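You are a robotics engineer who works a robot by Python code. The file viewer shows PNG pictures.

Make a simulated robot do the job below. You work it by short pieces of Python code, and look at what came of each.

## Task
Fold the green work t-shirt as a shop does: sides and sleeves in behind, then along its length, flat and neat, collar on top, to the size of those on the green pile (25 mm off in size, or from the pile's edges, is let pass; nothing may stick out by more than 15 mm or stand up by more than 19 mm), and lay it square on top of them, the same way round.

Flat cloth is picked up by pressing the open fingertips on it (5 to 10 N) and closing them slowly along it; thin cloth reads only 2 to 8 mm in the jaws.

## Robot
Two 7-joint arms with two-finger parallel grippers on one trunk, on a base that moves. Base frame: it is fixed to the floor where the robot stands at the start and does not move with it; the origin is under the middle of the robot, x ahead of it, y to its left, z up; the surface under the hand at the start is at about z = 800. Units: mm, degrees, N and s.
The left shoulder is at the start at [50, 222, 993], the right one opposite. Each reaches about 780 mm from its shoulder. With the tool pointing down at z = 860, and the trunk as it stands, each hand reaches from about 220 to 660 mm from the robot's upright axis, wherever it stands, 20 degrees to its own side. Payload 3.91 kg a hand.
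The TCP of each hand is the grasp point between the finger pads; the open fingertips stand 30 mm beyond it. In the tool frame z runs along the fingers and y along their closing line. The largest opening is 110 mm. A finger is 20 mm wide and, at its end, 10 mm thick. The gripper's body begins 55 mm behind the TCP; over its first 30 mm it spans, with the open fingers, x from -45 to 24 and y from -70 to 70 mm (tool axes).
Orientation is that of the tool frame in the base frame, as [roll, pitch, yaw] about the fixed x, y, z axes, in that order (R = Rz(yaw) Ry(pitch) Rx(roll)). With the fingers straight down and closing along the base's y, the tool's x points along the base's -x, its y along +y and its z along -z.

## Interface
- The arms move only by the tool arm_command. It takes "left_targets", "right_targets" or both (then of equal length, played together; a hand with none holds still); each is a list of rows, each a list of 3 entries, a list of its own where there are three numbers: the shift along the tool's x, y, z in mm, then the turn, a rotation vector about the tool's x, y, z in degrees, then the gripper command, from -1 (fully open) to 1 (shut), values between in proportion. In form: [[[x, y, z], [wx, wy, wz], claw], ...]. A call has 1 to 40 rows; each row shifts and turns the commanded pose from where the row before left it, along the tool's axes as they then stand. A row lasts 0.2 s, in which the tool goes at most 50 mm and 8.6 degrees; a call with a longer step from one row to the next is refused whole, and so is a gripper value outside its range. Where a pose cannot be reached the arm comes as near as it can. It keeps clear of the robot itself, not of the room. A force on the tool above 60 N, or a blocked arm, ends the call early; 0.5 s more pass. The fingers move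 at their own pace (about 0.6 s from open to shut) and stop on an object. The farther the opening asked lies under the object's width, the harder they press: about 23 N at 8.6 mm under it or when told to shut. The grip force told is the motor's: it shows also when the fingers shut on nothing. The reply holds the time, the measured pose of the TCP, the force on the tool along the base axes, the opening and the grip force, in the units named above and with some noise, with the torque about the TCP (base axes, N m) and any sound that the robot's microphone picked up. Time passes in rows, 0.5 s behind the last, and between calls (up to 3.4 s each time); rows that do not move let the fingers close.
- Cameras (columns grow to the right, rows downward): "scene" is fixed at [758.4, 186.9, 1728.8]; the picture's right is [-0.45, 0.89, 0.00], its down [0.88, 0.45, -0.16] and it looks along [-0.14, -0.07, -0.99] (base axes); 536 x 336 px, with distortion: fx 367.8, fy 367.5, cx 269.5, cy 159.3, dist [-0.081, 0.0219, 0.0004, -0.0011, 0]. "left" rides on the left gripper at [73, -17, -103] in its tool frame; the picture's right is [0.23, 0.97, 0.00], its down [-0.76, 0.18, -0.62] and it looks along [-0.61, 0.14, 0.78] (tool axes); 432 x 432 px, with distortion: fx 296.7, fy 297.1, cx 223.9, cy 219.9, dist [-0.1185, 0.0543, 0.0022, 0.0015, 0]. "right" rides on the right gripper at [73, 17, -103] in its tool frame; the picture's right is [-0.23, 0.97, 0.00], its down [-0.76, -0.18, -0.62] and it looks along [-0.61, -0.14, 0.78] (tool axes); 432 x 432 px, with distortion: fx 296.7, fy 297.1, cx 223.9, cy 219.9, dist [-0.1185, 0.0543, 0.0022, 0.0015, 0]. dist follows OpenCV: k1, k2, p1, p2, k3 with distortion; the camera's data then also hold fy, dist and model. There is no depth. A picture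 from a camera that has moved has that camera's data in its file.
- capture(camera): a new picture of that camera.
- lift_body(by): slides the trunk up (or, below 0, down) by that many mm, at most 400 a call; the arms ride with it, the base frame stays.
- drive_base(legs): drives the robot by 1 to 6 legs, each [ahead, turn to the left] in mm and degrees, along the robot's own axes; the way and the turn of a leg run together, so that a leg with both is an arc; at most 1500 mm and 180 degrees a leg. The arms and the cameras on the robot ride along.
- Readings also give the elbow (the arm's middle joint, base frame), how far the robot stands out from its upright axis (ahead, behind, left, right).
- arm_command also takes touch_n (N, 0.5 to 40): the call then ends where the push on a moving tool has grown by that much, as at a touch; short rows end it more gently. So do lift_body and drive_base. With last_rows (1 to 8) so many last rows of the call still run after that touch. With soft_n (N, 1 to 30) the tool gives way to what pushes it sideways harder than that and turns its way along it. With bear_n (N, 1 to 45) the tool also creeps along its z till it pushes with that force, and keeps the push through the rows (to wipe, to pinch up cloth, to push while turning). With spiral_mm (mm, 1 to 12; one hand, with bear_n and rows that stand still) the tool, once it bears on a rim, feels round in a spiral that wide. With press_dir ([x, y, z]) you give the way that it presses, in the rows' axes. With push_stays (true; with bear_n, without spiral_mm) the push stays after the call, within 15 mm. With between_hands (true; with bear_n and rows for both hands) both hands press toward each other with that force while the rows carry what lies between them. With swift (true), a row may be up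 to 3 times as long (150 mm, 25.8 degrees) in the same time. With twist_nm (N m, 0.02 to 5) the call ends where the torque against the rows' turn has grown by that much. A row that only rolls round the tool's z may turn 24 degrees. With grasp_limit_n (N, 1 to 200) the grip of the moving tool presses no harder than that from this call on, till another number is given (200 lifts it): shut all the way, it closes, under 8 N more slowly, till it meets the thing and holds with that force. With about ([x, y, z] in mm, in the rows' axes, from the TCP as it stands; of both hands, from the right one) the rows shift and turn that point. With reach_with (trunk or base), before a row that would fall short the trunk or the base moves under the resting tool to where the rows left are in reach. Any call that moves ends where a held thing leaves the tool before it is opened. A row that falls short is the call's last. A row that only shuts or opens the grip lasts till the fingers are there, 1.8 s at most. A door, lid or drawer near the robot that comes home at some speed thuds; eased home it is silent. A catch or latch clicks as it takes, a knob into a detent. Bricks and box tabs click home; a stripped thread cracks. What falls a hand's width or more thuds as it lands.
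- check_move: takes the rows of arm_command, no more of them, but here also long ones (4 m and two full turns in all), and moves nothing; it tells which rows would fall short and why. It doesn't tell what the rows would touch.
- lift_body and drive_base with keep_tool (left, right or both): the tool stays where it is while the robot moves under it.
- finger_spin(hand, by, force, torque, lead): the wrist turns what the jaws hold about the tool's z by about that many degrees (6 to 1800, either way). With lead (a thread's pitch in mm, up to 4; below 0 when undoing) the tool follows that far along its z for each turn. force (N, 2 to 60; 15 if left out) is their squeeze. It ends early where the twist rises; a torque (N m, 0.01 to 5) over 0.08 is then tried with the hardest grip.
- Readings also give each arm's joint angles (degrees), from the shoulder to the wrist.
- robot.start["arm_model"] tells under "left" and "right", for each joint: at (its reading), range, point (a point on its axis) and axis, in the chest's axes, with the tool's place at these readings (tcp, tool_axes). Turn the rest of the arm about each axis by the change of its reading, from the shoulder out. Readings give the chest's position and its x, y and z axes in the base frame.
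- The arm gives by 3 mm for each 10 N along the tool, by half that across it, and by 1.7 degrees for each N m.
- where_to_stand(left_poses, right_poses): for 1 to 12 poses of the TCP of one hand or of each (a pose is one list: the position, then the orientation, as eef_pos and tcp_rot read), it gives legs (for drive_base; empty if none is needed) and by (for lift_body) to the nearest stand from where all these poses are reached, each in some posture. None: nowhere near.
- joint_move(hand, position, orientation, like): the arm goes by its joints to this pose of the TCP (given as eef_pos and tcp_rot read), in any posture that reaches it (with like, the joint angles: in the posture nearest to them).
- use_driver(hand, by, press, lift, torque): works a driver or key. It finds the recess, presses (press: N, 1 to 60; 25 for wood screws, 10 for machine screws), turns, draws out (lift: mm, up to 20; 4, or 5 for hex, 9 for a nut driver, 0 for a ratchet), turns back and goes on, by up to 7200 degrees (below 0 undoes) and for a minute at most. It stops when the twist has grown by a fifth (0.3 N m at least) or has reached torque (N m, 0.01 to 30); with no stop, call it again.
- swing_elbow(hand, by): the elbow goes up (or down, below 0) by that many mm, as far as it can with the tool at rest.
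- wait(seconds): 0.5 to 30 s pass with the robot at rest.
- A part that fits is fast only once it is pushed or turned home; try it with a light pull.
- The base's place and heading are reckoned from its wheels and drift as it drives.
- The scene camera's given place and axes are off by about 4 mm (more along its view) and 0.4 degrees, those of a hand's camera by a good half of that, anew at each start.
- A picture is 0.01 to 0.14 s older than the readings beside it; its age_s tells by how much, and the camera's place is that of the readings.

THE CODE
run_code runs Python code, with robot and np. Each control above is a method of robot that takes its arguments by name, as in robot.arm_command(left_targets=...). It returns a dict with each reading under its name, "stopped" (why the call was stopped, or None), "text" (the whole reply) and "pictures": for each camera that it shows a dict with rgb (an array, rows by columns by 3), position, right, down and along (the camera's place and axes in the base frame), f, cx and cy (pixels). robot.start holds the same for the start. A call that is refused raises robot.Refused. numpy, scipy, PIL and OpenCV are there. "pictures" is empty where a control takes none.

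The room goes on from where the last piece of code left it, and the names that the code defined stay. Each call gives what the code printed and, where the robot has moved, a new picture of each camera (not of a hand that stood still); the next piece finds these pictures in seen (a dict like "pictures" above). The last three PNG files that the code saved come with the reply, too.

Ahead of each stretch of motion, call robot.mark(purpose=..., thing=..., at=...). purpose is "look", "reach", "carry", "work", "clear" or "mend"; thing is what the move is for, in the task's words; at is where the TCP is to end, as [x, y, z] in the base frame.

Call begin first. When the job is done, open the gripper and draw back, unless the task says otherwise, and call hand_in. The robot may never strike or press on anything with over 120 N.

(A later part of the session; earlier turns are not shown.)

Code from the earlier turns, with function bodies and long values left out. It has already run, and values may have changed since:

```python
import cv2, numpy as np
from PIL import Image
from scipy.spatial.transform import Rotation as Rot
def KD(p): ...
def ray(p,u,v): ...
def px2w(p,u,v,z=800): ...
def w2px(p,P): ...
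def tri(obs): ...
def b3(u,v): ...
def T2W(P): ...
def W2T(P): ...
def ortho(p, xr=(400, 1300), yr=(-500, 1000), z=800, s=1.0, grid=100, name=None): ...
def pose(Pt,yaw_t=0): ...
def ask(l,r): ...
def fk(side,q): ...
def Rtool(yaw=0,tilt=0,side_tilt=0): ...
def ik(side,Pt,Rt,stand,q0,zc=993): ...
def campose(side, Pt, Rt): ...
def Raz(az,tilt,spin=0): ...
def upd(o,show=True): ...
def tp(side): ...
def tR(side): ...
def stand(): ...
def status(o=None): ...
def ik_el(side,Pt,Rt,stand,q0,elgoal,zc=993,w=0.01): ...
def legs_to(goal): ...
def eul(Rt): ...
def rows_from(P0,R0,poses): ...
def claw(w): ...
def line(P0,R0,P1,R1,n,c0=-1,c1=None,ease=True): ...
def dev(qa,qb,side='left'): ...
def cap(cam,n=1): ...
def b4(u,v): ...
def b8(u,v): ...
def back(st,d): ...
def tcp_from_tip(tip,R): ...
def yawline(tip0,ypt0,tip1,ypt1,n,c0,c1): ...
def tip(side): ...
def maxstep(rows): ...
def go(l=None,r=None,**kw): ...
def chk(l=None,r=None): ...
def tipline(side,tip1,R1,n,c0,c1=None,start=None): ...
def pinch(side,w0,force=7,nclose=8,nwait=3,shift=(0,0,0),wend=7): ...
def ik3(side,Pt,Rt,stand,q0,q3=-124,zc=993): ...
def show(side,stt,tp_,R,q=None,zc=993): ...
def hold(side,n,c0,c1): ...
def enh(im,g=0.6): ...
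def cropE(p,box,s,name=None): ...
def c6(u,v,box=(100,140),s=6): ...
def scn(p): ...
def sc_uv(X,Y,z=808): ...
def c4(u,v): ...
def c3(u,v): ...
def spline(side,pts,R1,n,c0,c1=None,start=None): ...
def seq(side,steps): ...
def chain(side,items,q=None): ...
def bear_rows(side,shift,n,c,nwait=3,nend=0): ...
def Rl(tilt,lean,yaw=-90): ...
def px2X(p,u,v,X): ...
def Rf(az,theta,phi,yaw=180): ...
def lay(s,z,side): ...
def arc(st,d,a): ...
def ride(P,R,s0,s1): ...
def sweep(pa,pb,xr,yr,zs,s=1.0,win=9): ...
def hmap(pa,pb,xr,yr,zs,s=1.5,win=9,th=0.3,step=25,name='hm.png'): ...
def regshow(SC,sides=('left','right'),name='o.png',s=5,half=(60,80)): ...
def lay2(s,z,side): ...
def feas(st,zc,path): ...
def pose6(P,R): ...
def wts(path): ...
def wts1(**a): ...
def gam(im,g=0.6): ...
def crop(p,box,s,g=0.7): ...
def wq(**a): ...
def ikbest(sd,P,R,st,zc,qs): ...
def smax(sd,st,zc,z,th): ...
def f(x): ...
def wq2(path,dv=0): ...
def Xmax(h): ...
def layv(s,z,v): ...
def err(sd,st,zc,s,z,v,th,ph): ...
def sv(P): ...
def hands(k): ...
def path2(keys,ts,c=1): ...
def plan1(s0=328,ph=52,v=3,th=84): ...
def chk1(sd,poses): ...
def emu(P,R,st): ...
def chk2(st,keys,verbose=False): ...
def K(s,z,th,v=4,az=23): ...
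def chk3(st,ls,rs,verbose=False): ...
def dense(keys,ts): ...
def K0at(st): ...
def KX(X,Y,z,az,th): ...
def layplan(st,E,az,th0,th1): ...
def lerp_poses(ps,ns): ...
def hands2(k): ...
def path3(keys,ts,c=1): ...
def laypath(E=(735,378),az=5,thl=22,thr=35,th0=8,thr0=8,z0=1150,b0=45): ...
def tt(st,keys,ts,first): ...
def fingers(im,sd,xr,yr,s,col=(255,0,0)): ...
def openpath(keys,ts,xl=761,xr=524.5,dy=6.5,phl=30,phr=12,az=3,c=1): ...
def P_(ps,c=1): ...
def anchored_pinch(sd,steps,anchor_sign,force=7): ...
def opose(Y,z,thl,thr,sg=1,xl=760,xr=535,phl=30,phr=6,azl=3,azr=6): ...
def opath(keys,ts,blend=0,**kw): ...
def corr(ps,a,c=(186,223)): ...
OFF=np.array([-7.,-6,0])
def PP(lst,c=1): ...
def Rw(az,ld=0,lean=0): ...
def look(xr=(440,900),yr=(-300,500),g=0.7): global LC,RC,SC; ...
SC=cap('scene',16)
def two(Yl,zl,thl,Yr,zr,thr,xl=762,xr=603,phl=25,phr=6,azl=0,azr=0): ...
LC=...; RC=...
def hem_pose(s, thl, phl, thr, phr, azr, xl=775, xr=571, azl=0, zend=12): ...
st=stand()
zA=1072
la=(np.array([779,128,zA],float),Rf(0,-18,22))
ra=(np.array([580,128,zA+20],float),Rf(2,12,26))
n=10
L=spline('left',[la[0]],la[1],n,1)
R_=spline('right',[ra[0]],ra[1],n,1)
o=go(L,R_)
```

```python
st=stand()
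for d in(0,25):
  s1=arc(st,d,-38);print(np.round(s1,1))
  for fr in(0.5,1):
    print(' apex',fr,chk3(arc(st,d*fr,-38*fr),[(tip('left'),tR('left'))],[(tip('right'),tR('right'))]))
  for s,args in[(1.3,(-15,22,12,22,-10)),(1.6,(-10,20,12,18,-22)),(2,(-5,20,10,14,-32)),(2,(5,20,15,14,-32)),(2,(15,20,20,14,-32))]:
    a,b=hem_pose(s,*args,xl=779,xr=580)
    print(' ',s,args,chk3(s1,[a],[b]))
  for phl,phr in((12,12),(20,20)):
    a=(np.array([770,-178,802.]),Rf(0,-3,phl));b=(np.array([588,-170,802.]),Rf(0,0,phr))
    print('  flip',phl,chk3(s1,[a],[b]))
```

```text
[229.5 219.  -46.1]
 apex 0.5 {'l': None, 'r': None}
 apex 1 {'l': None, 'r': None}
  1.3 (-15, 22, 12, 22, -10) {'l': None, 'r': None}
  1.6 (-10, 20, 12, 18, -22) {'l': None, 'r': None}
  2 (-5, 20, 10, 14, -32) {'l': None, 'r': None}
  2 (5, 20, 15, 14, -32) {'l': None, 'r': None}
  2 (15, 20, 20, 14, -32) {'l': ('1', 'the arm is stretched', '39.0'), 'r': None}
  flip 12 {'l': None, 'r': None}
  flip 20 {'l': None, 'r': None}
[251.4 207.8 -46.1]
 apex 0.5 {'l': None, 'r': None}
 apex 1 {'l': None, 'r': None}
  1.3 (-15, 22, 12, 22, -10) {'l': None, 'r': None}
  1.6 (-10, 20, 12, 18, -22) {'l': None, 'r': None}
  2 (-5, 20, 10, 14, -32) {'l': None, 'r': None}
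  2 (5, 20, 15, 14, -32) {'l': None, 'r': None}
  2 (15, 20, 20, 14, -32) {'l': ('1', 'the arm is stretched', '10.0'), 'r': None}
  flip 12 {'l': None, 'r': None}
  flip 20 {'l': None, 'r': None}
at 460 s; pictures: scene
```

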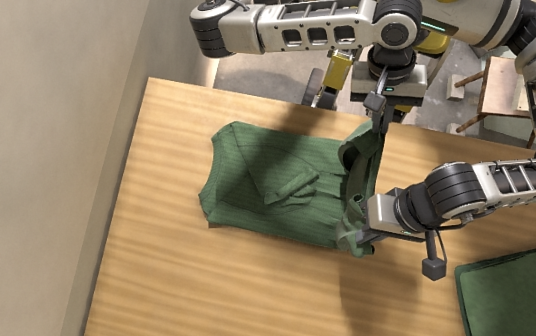

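```python
robot.mark(purpose='work',thing='hem of the green t-shirt',at=T2W(tp('left')).tolist())
o=upd(robot.drive_base(legs=[[20,-37]],keep_tool='both'));status(o);print(o['text'][:300])
look((440,920),(-300,500))
```

```text
stopped: None t 465.9
  left [ 766.6  126.8 1098.6] F [-1.5 -1.5 -2.1] w 4.3 gf 23.2 elb [ 721.  426. 1113.] q [ 106.   69.  -67.  115.   88. -105.  -87.]
  right [ 567.2  115.7 1118.1] F [3.8 1.6 0.5] w 4.3 gf 22.6 elb [ 347. -151. 1176.] q [109.  -6. -64.  95. -85.  88.  62.]
  stand [251.1 210.  -46.4] chest [181.1, 268.4, 1072.7]
stopped: None t 465.9
  left [ 766.6  126.8 1098.6] F [-1.5 -1.5 -2.1] w 4.3 gf 23.2 elb [ 721.  426. 1113.] q [ 106.   69.  -67.  115.   88. -105.  -87.]
  right [ 567.2  115.7 1118.1] F [3.8 1.6 0.5] w 4.3 gf 22.6 elb [ 347. -151. 1176.] q [109.  -6. -64.  95. -85.  88.  62.]
  stand [251.1 210.  -46.4] chest [181.1, 268.4, 1072.7]
time_s: 465.9
left_eef_pos: [700.8, 335.6, 1098.6]
left_tcp_rot: [160.7, -20.6, 22.3]
left_wrist_force: [-1.0, -1.9, -2.1]
left_moment: [0.16, -0.12, 0.03]
left_width: 4.3
left_finger_force: 23.2
left_joint angles: [105.5, 68.9, -67.1, 114.9, 88.2, -104.7, -87.3]
left_elbow: [574.0, 610.0, 1113.0]
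r
at 466 s; pictures: scene, right, left, b.png, a.png
```

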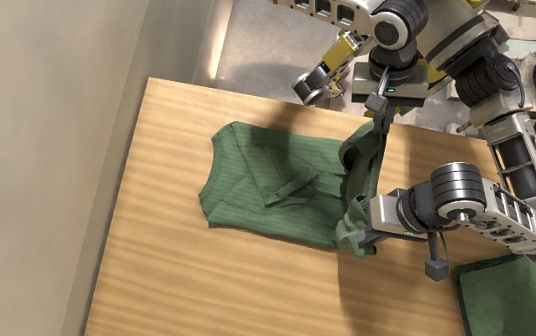

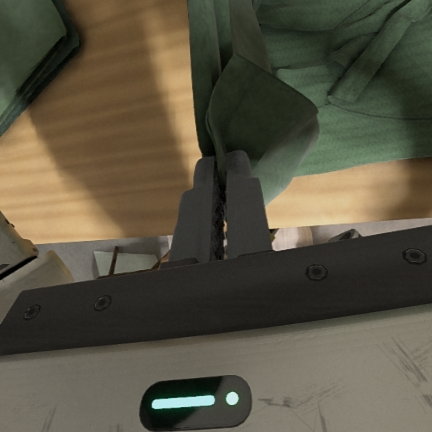

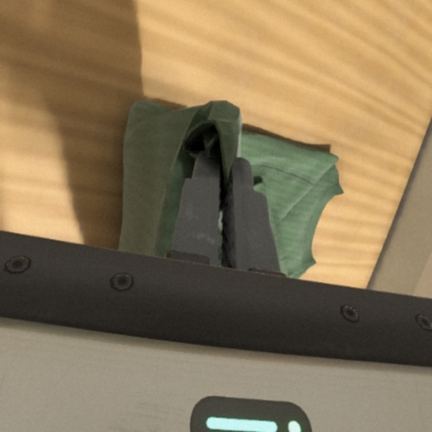

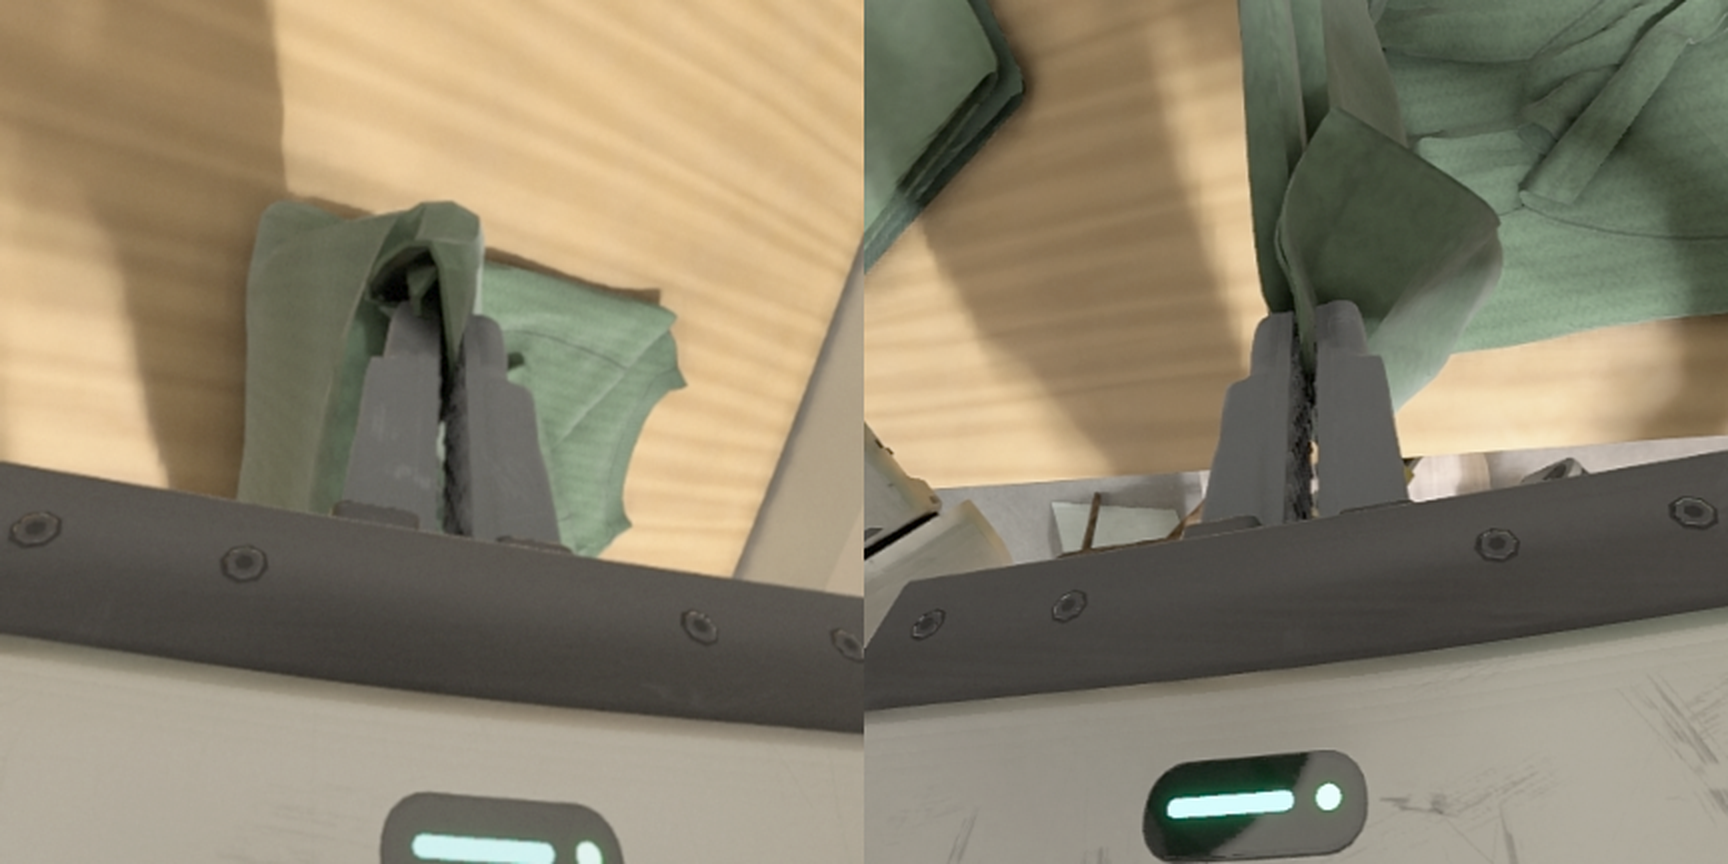

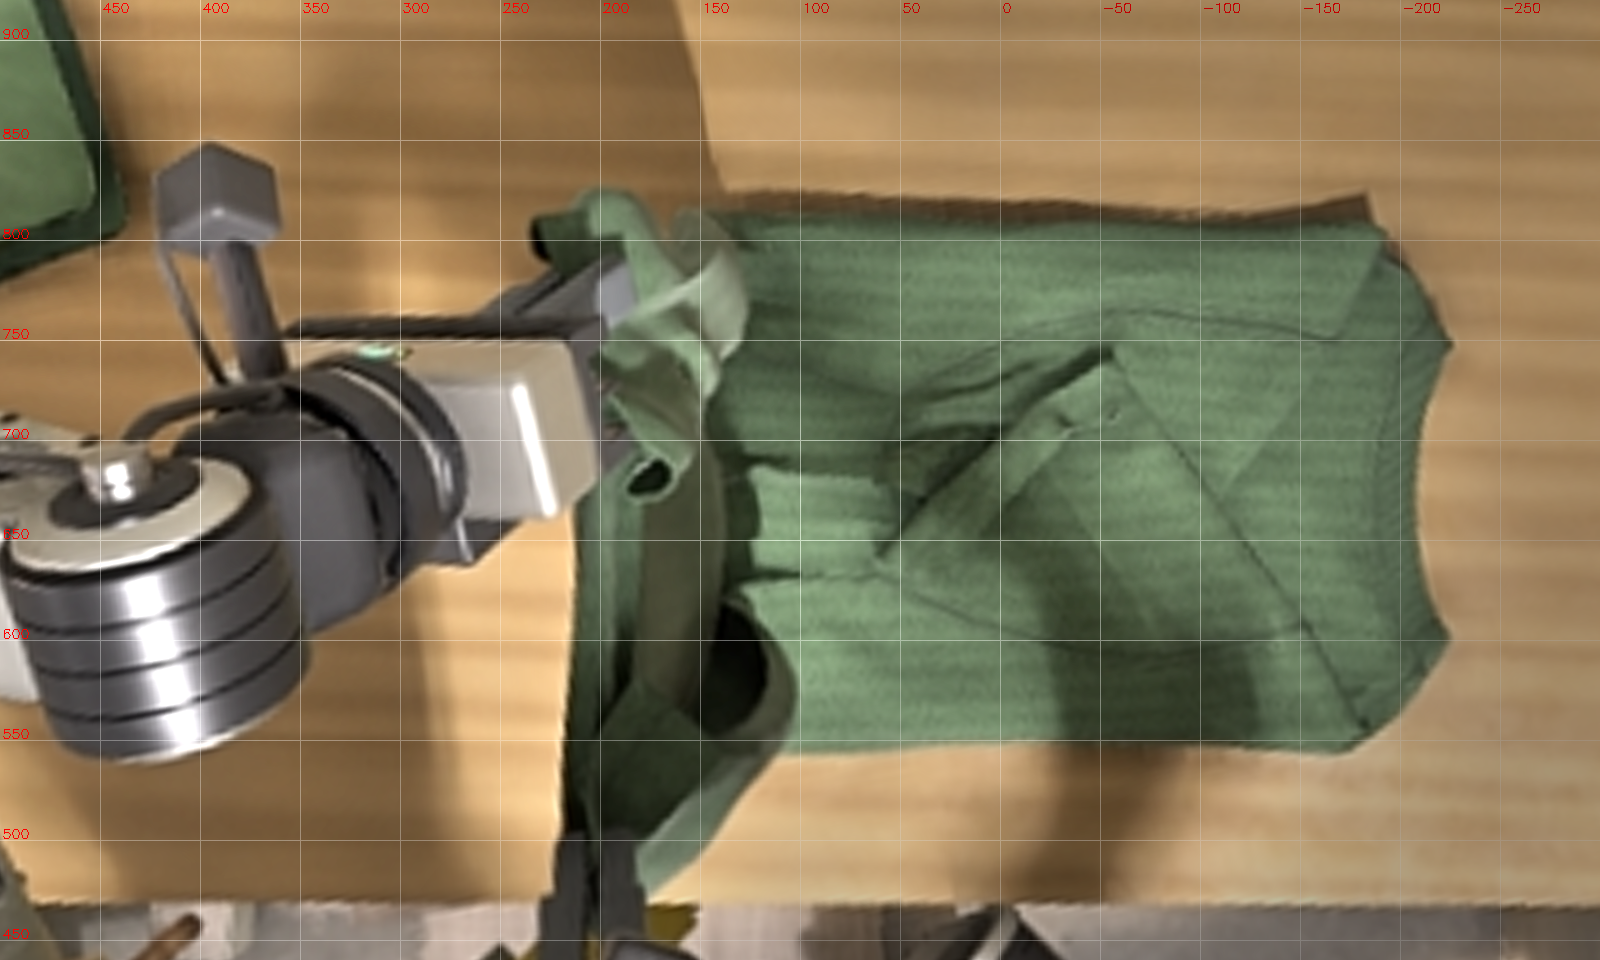

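```python
ROT=-1.45;CEN=np.array([245.,212.,0])
def scn(p):
    q=dict(p);M=Rot.from_euler('z',ROT,degrees=True).as_matrix()
    q['position']=T2W(CEN+M@(W2T(p['position'])+OFF-CEN))
    for k in('right','down','along'): q[k]=M@np.array(p[k])
    return q
print(OFF)
a=ortho(scn(SC),(480,880),(-280,160),z=805,s=2,grid=50);b=ortho(LC,(480,880),(-280,160),z=805,s=2,grid=50);c=ortho(RC,(440,840),(-280,160),z=805,s=2,grid=50)
Image.fromarray(np.hstack([enh(a,.7),enh(b,.7)])).save('a.png')
a=ortho(scn(SC),(420,920),(-100,600),z=803,s=1.3,grid=50);b=ortho(RC,(420,920),(-100,600),z=803,s=1.3,grid=50)
Image.fromarray(np.hstack([enh(a,.7),enh(b,.7)])).save('b.png')
regshow(SC)
```

```text
[-7. -6.  0.]
at 466 s; pictures: a.png, b.png, o.png
```

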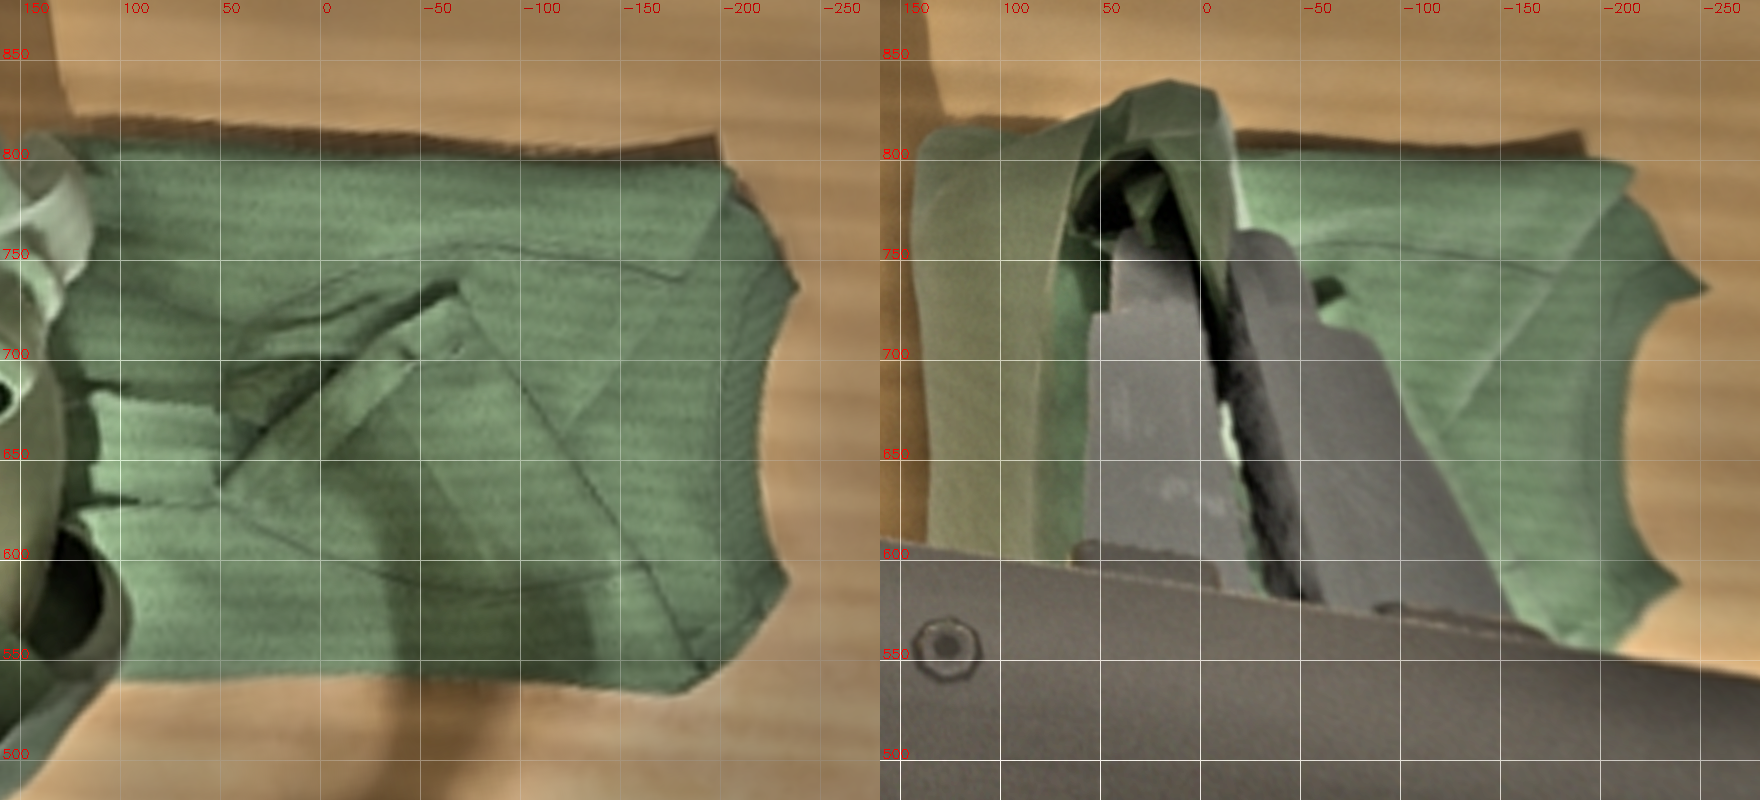

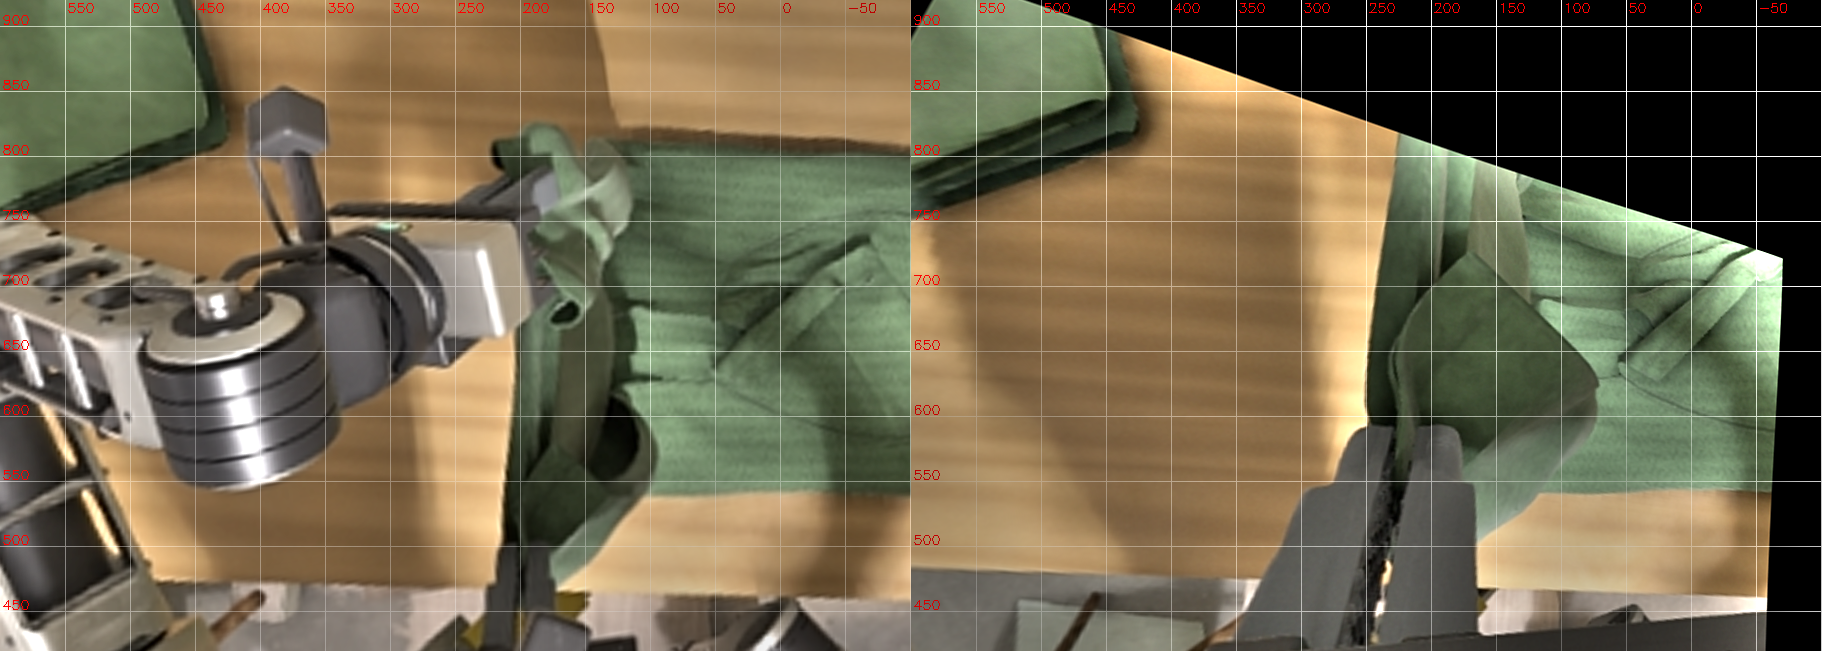

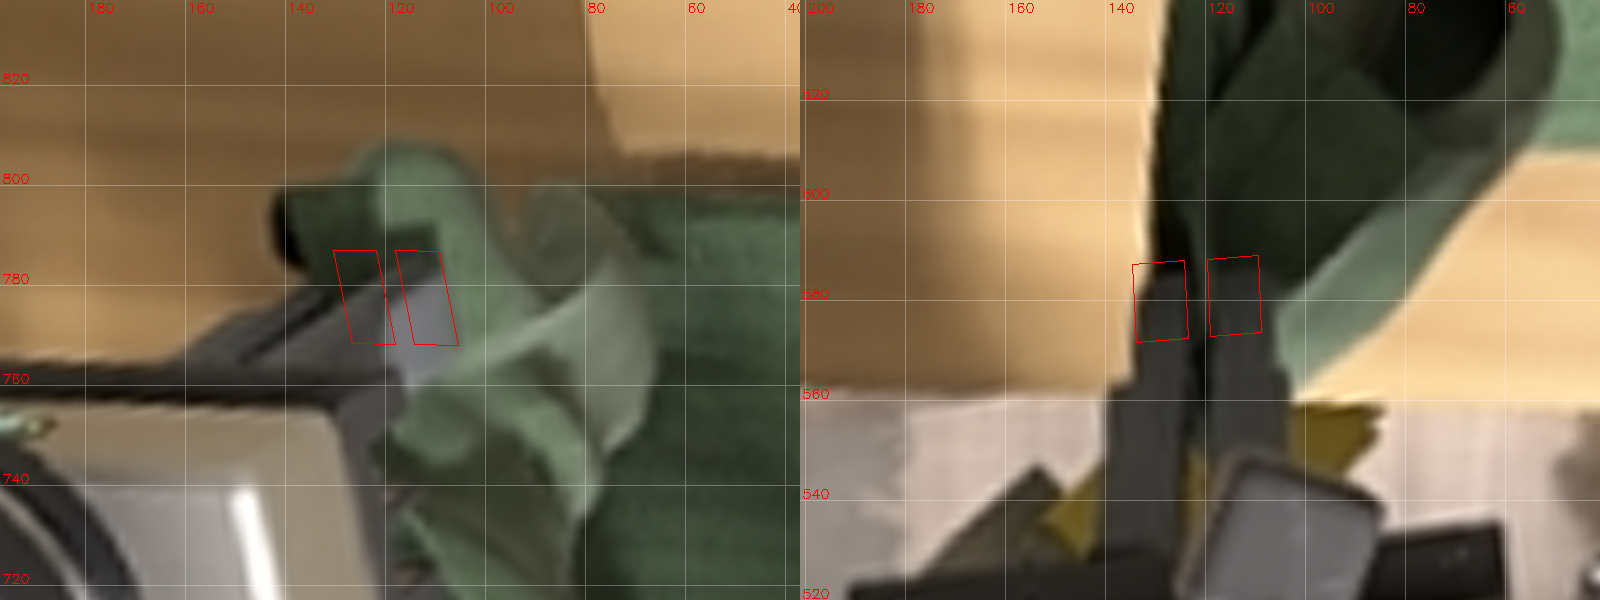

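```python
print(tip('left'),tip('right'))
lb=(np.array([766,-166,836.]),Rf(-1.5,-5,18));rb=(np.array([567,-190,836.]),Rf(-30,10,14))
n=12
L=spline('left',[[772,-32,964],lb[0]],lb[1],n,1);R_=spline('right',[[573,-42,974],rb[0]],rb[1],n,1)
if chk(L,R_):
    robot.mark(purpose='work',thing='hem of the green t-shirt',at=T2W(tcp_from_tip(*lb)).tolist())
    o=go(L,R_);status(o);look((440,920),(-300,300))
```

```text
[ 777.56253303  117.95691222 1072.09638358] [ 580.29073211  121.58306489 1091.73771652]
L (np.float64(37.1), np.float64(1.35))
R (np.float64(39.6), np.float64(3.07))
every row is in reach
stopped: None t 469.9
  left [ 756.4 -162.8  864.7] F [-0.7 -1.   0.1] w 4.3 gf 23.7 elb [ 680.  143. 1048.] q [ 85.  13. -86.  57.  66. -84. -89.]
  right [ 557.9 -190.4  863.9] F [2.8 1.3 0. ] w 4.3 gf 23.3 elb [ 221. -261. 1030.] q [  80.   28.  -82.   92. -102.   77.   48.]
  stand [251.1 210.  -46.4] chest [181.1, 268.5, 1072.5]
stopped: None t 469.9
  left [ 756.4 -162.8  864.7] F [-0.7 -1.   0.1] w 4.3 gf 23.7 elb [ 680.  143. 1048.] q [ 85.  13. -86.  57.  66. -84. -89.]
  right [ 557.9 -190.4  863.9] F [2.8 1.3 0. ] w 4.3 gf 23.3 elb [ 221. -261. 1030.] q [  80.   28.  -82.   92. -102.   77.   48.]
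  stand [251.1 210.  -46.4] chest [181.1, 268.5, 1072.5]
at 470 s; pictures: scene, right, left, b.png, a.png
```

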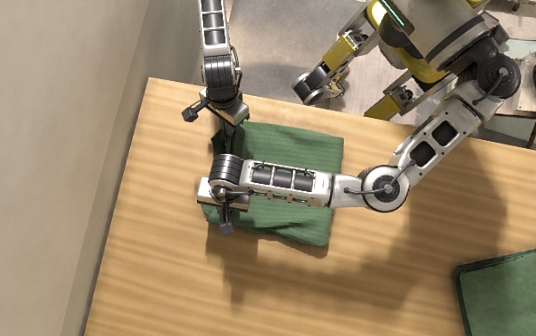

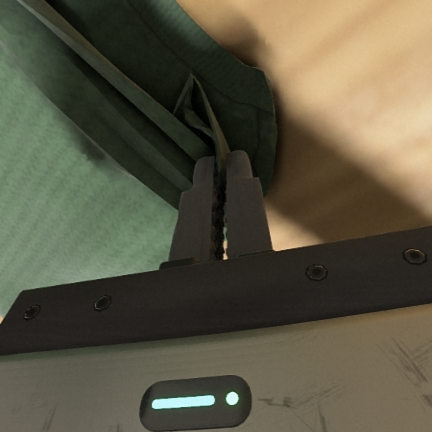

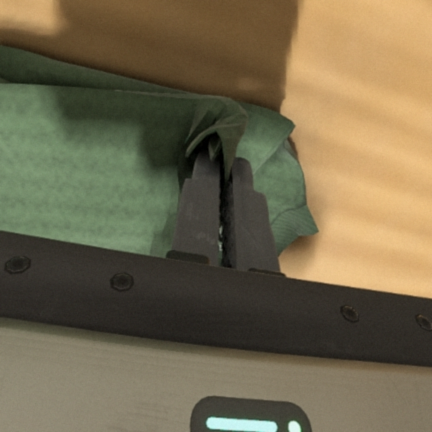

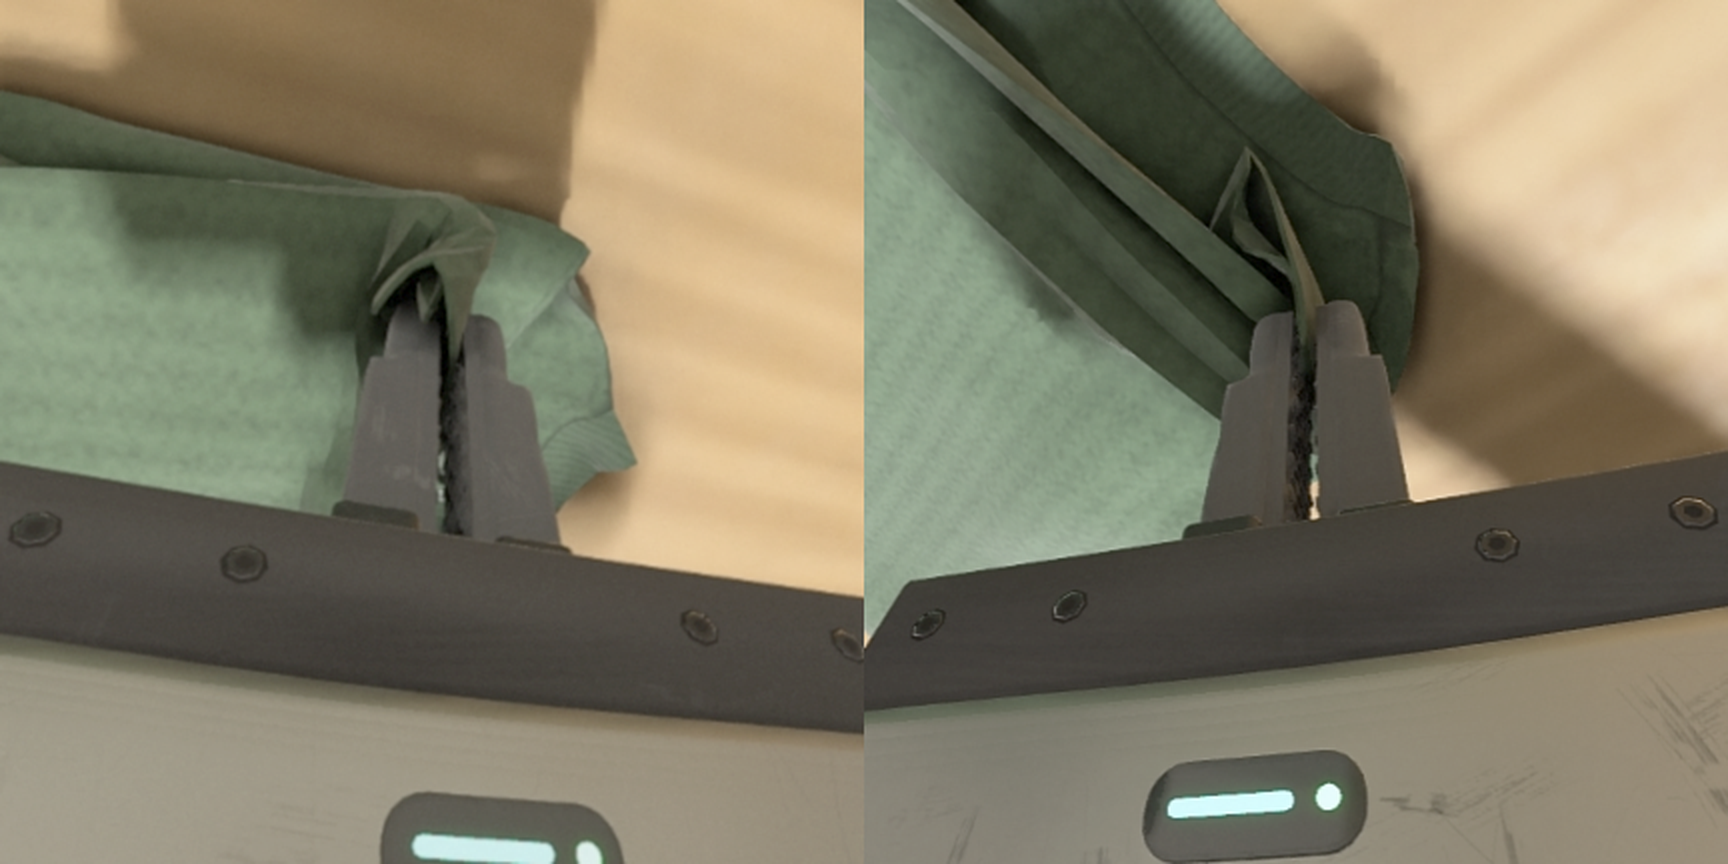

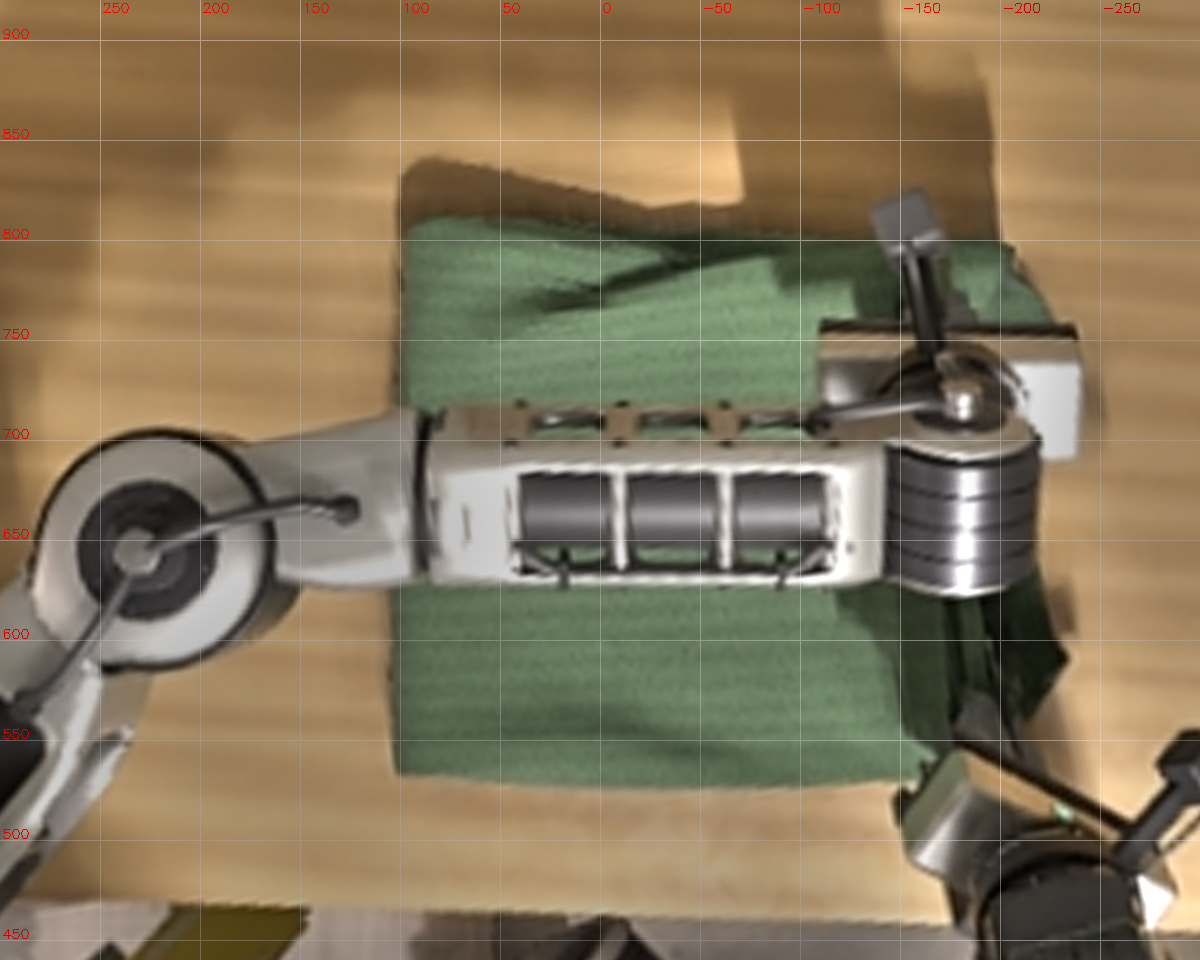

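```python
RC=cap('right',6);LC=cap('left',6)
Image.fromarray(np.hstack([gam(LC['rgb'][:260],.5),gam(RC['rgb'][:260],.45)])).resize((1728,520),Image.LANCZOS).save('b.png')
im=ortho(scn(SC),(490,850),(-270,140),z=812,s=3.2,grid=20);Image.fromarray(enh(im,.7)).save('a.png')
a=ortho(LC,(680,860),(-270,100),z=812,s=3,grid=20);Image.fromarray(enh(a,.7)).save('c.png')
```

```text
at 474 s; pictures: b.png, a.png, c.png
```

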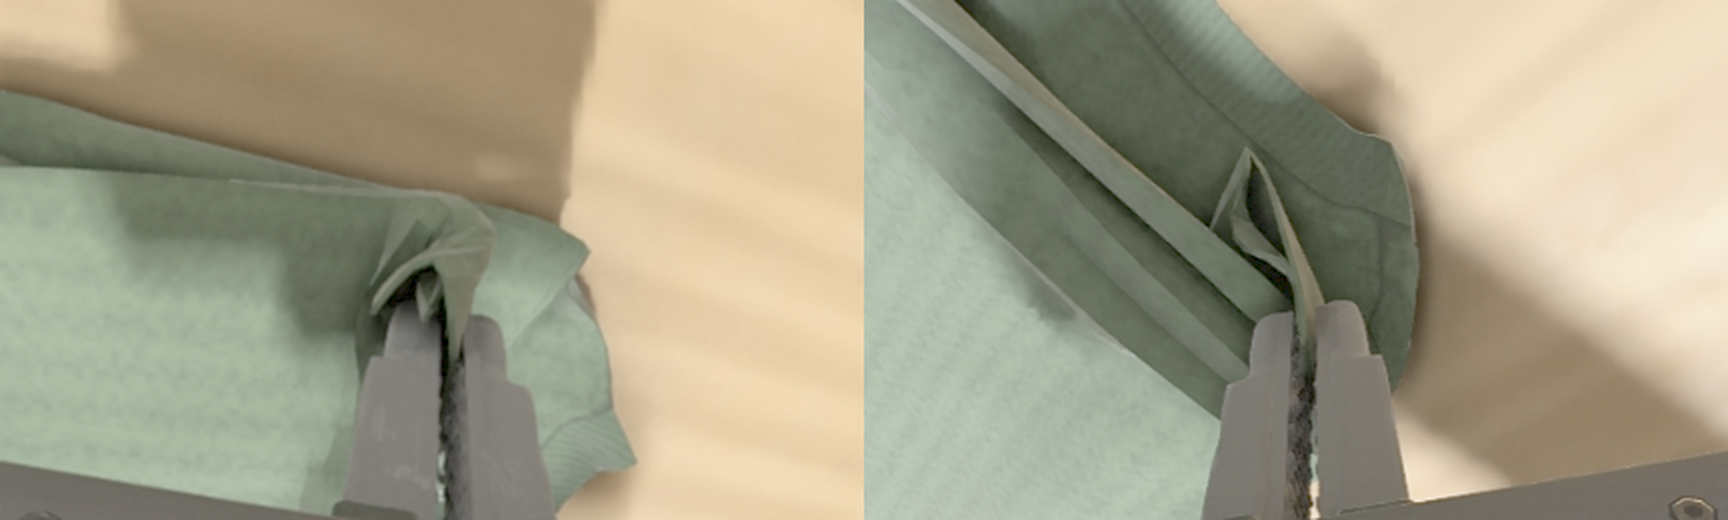

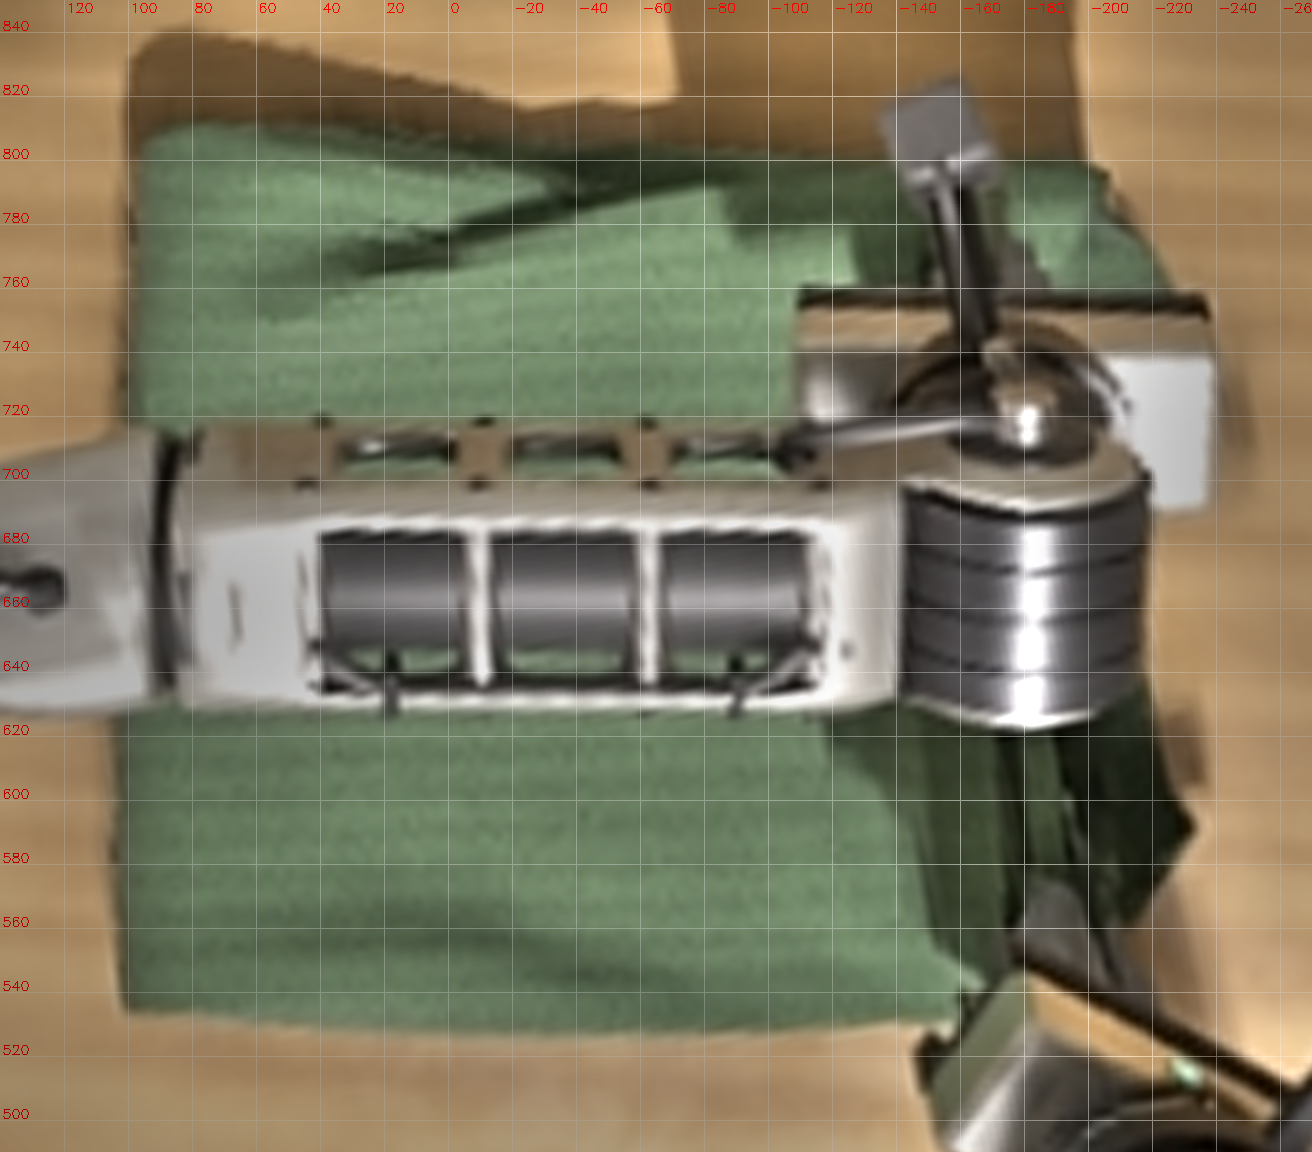

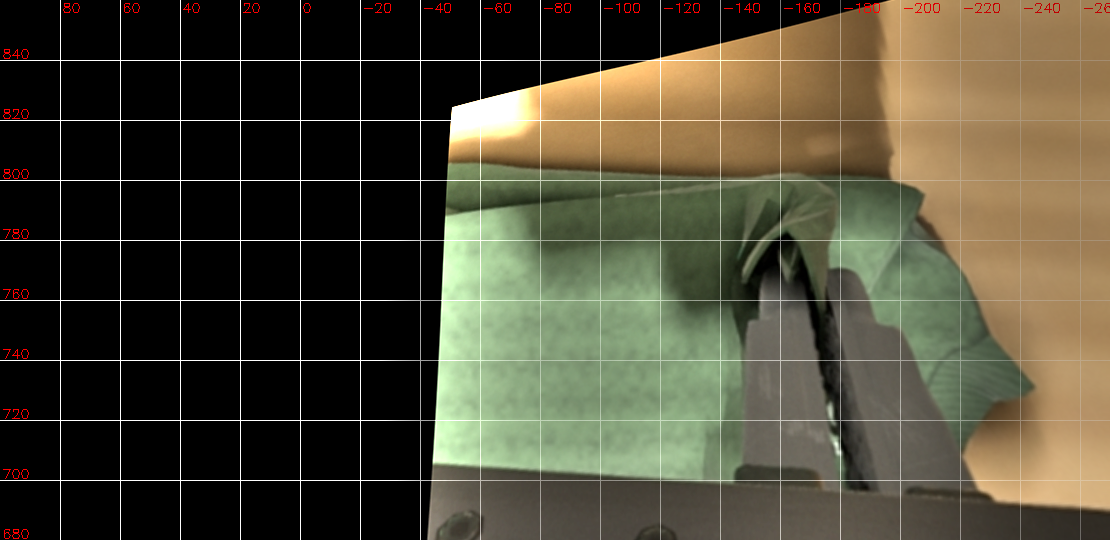

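```python
Rl=Rf(-1.5,-3,16);Rr=Rf(-24,5,14)
L=seq('left',[((774,-168,834),tR('left'),2,0),((777,-170,822),Rl,2,0),((777,-170,823),Rl,3,36),((775,-165,862),Rl,3,50)])
R_=seq('right',[((575,-191,834),tR('right'),2,0),((578,-193,820),Rr,2,0),((578,-193,821),Rr,3,36),((578,-185,862),Rf(-10,2,14),3,50)])
if chk(L,R_):
    robot.mark(purpose='work',thing='hem of the green t-shirt',at=T2W(L[3][0]).tolist())
    o=go(L[:4],R_[:4]);status(o)
    robot.mark(purpose='clear',thing='hem of the green t-shirt',at=T2W(L[-1][0]).tolist())
    o=go(L[4:],R_[4:]);status(o);look((440,920),(-300,300))
```

```text
L (np.float64(13.1), np.float64(1.57))
R (np.float64(13.9), np.float64(4.77))
every row is in reach
stopped: None t 479.1
  left [ 768.1 -168.4  851. ] F [-1.4 -0.8  1.9] w 4.3 gf 23.6 elb [ 664.  126. 1043.] q [ 84.   8. -86.  46.  68. -84. -96.]
  right [ 570.4 -193.   849.9] F [ 1.6  2.4 -0.9] w 4.3 gf 23.1 elb [ 241. -253. 1031.] q [  81.   24.  -85.   87. -104.   78.   42.]
  stand [251.  209.9 -46.4] chest [180.9, 268.3, 1072.5]
stopped: None t 479.1
  left [ 768.1 -168.4  851. ] F [-1.4 -0.8  1.9] w 4.3 gf 23.6 elb [ 664.  126. 1043.] q [ 84.   8. -86.  46.  68. -84. -96.]
  right [ 570.4 -193.   849.9] F [ 1.6  2.4 -0.9] w 4.3 gf 23.1 elb [ 241. -253. 1031.] q [  81.   24.  -85.   87. -104.   78.   42.]
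  stand [251.  209.9 -46.4] chest [180.9, 268.3, 1072.5]
stopped: None t 480.7
  left [ 767.7 -164.1  890.6] F [ 0.4 -1.4 -0.4] w 49.9 gf 0.0 elb [ 671.  131. 1062.] q [ 88.  10. -84.  49.  69. -88. -96.]
  right [ 570.4 -184.7  891.2] F [-0.   2.7  0.5] w 49.9 gf 0.1 elb [ 245. -254. 1052.] q [ 85.  23. -83.  88. -99.  81.  28.]
  stand [251.  209.9 -46.4] chest [181.1, 268.2, 1072.4]
stopped: None t 480.7
  left [ 767.7 -164.1  890.6] F [ 0.4 -1.4 -0.4] w 49.9 gf 0.0 elb [ 671.  131. 1062.] q [ 88.  10. -84.  49.  69. -88. -96.]
  right [ 570.4 -184.7  891.2] F [-0.   2.7  0.5] w 49.9 gf 0.1 elb [ 245. -254. 1052.] q [ 85.  23. -83.  88. -99.  81.  28.]
  stand [251.  209.9 -46.4] chest [181.1, 268.2, 1072.4]
at 481 s; pictures: scene, right, left, b.png, a.png
```

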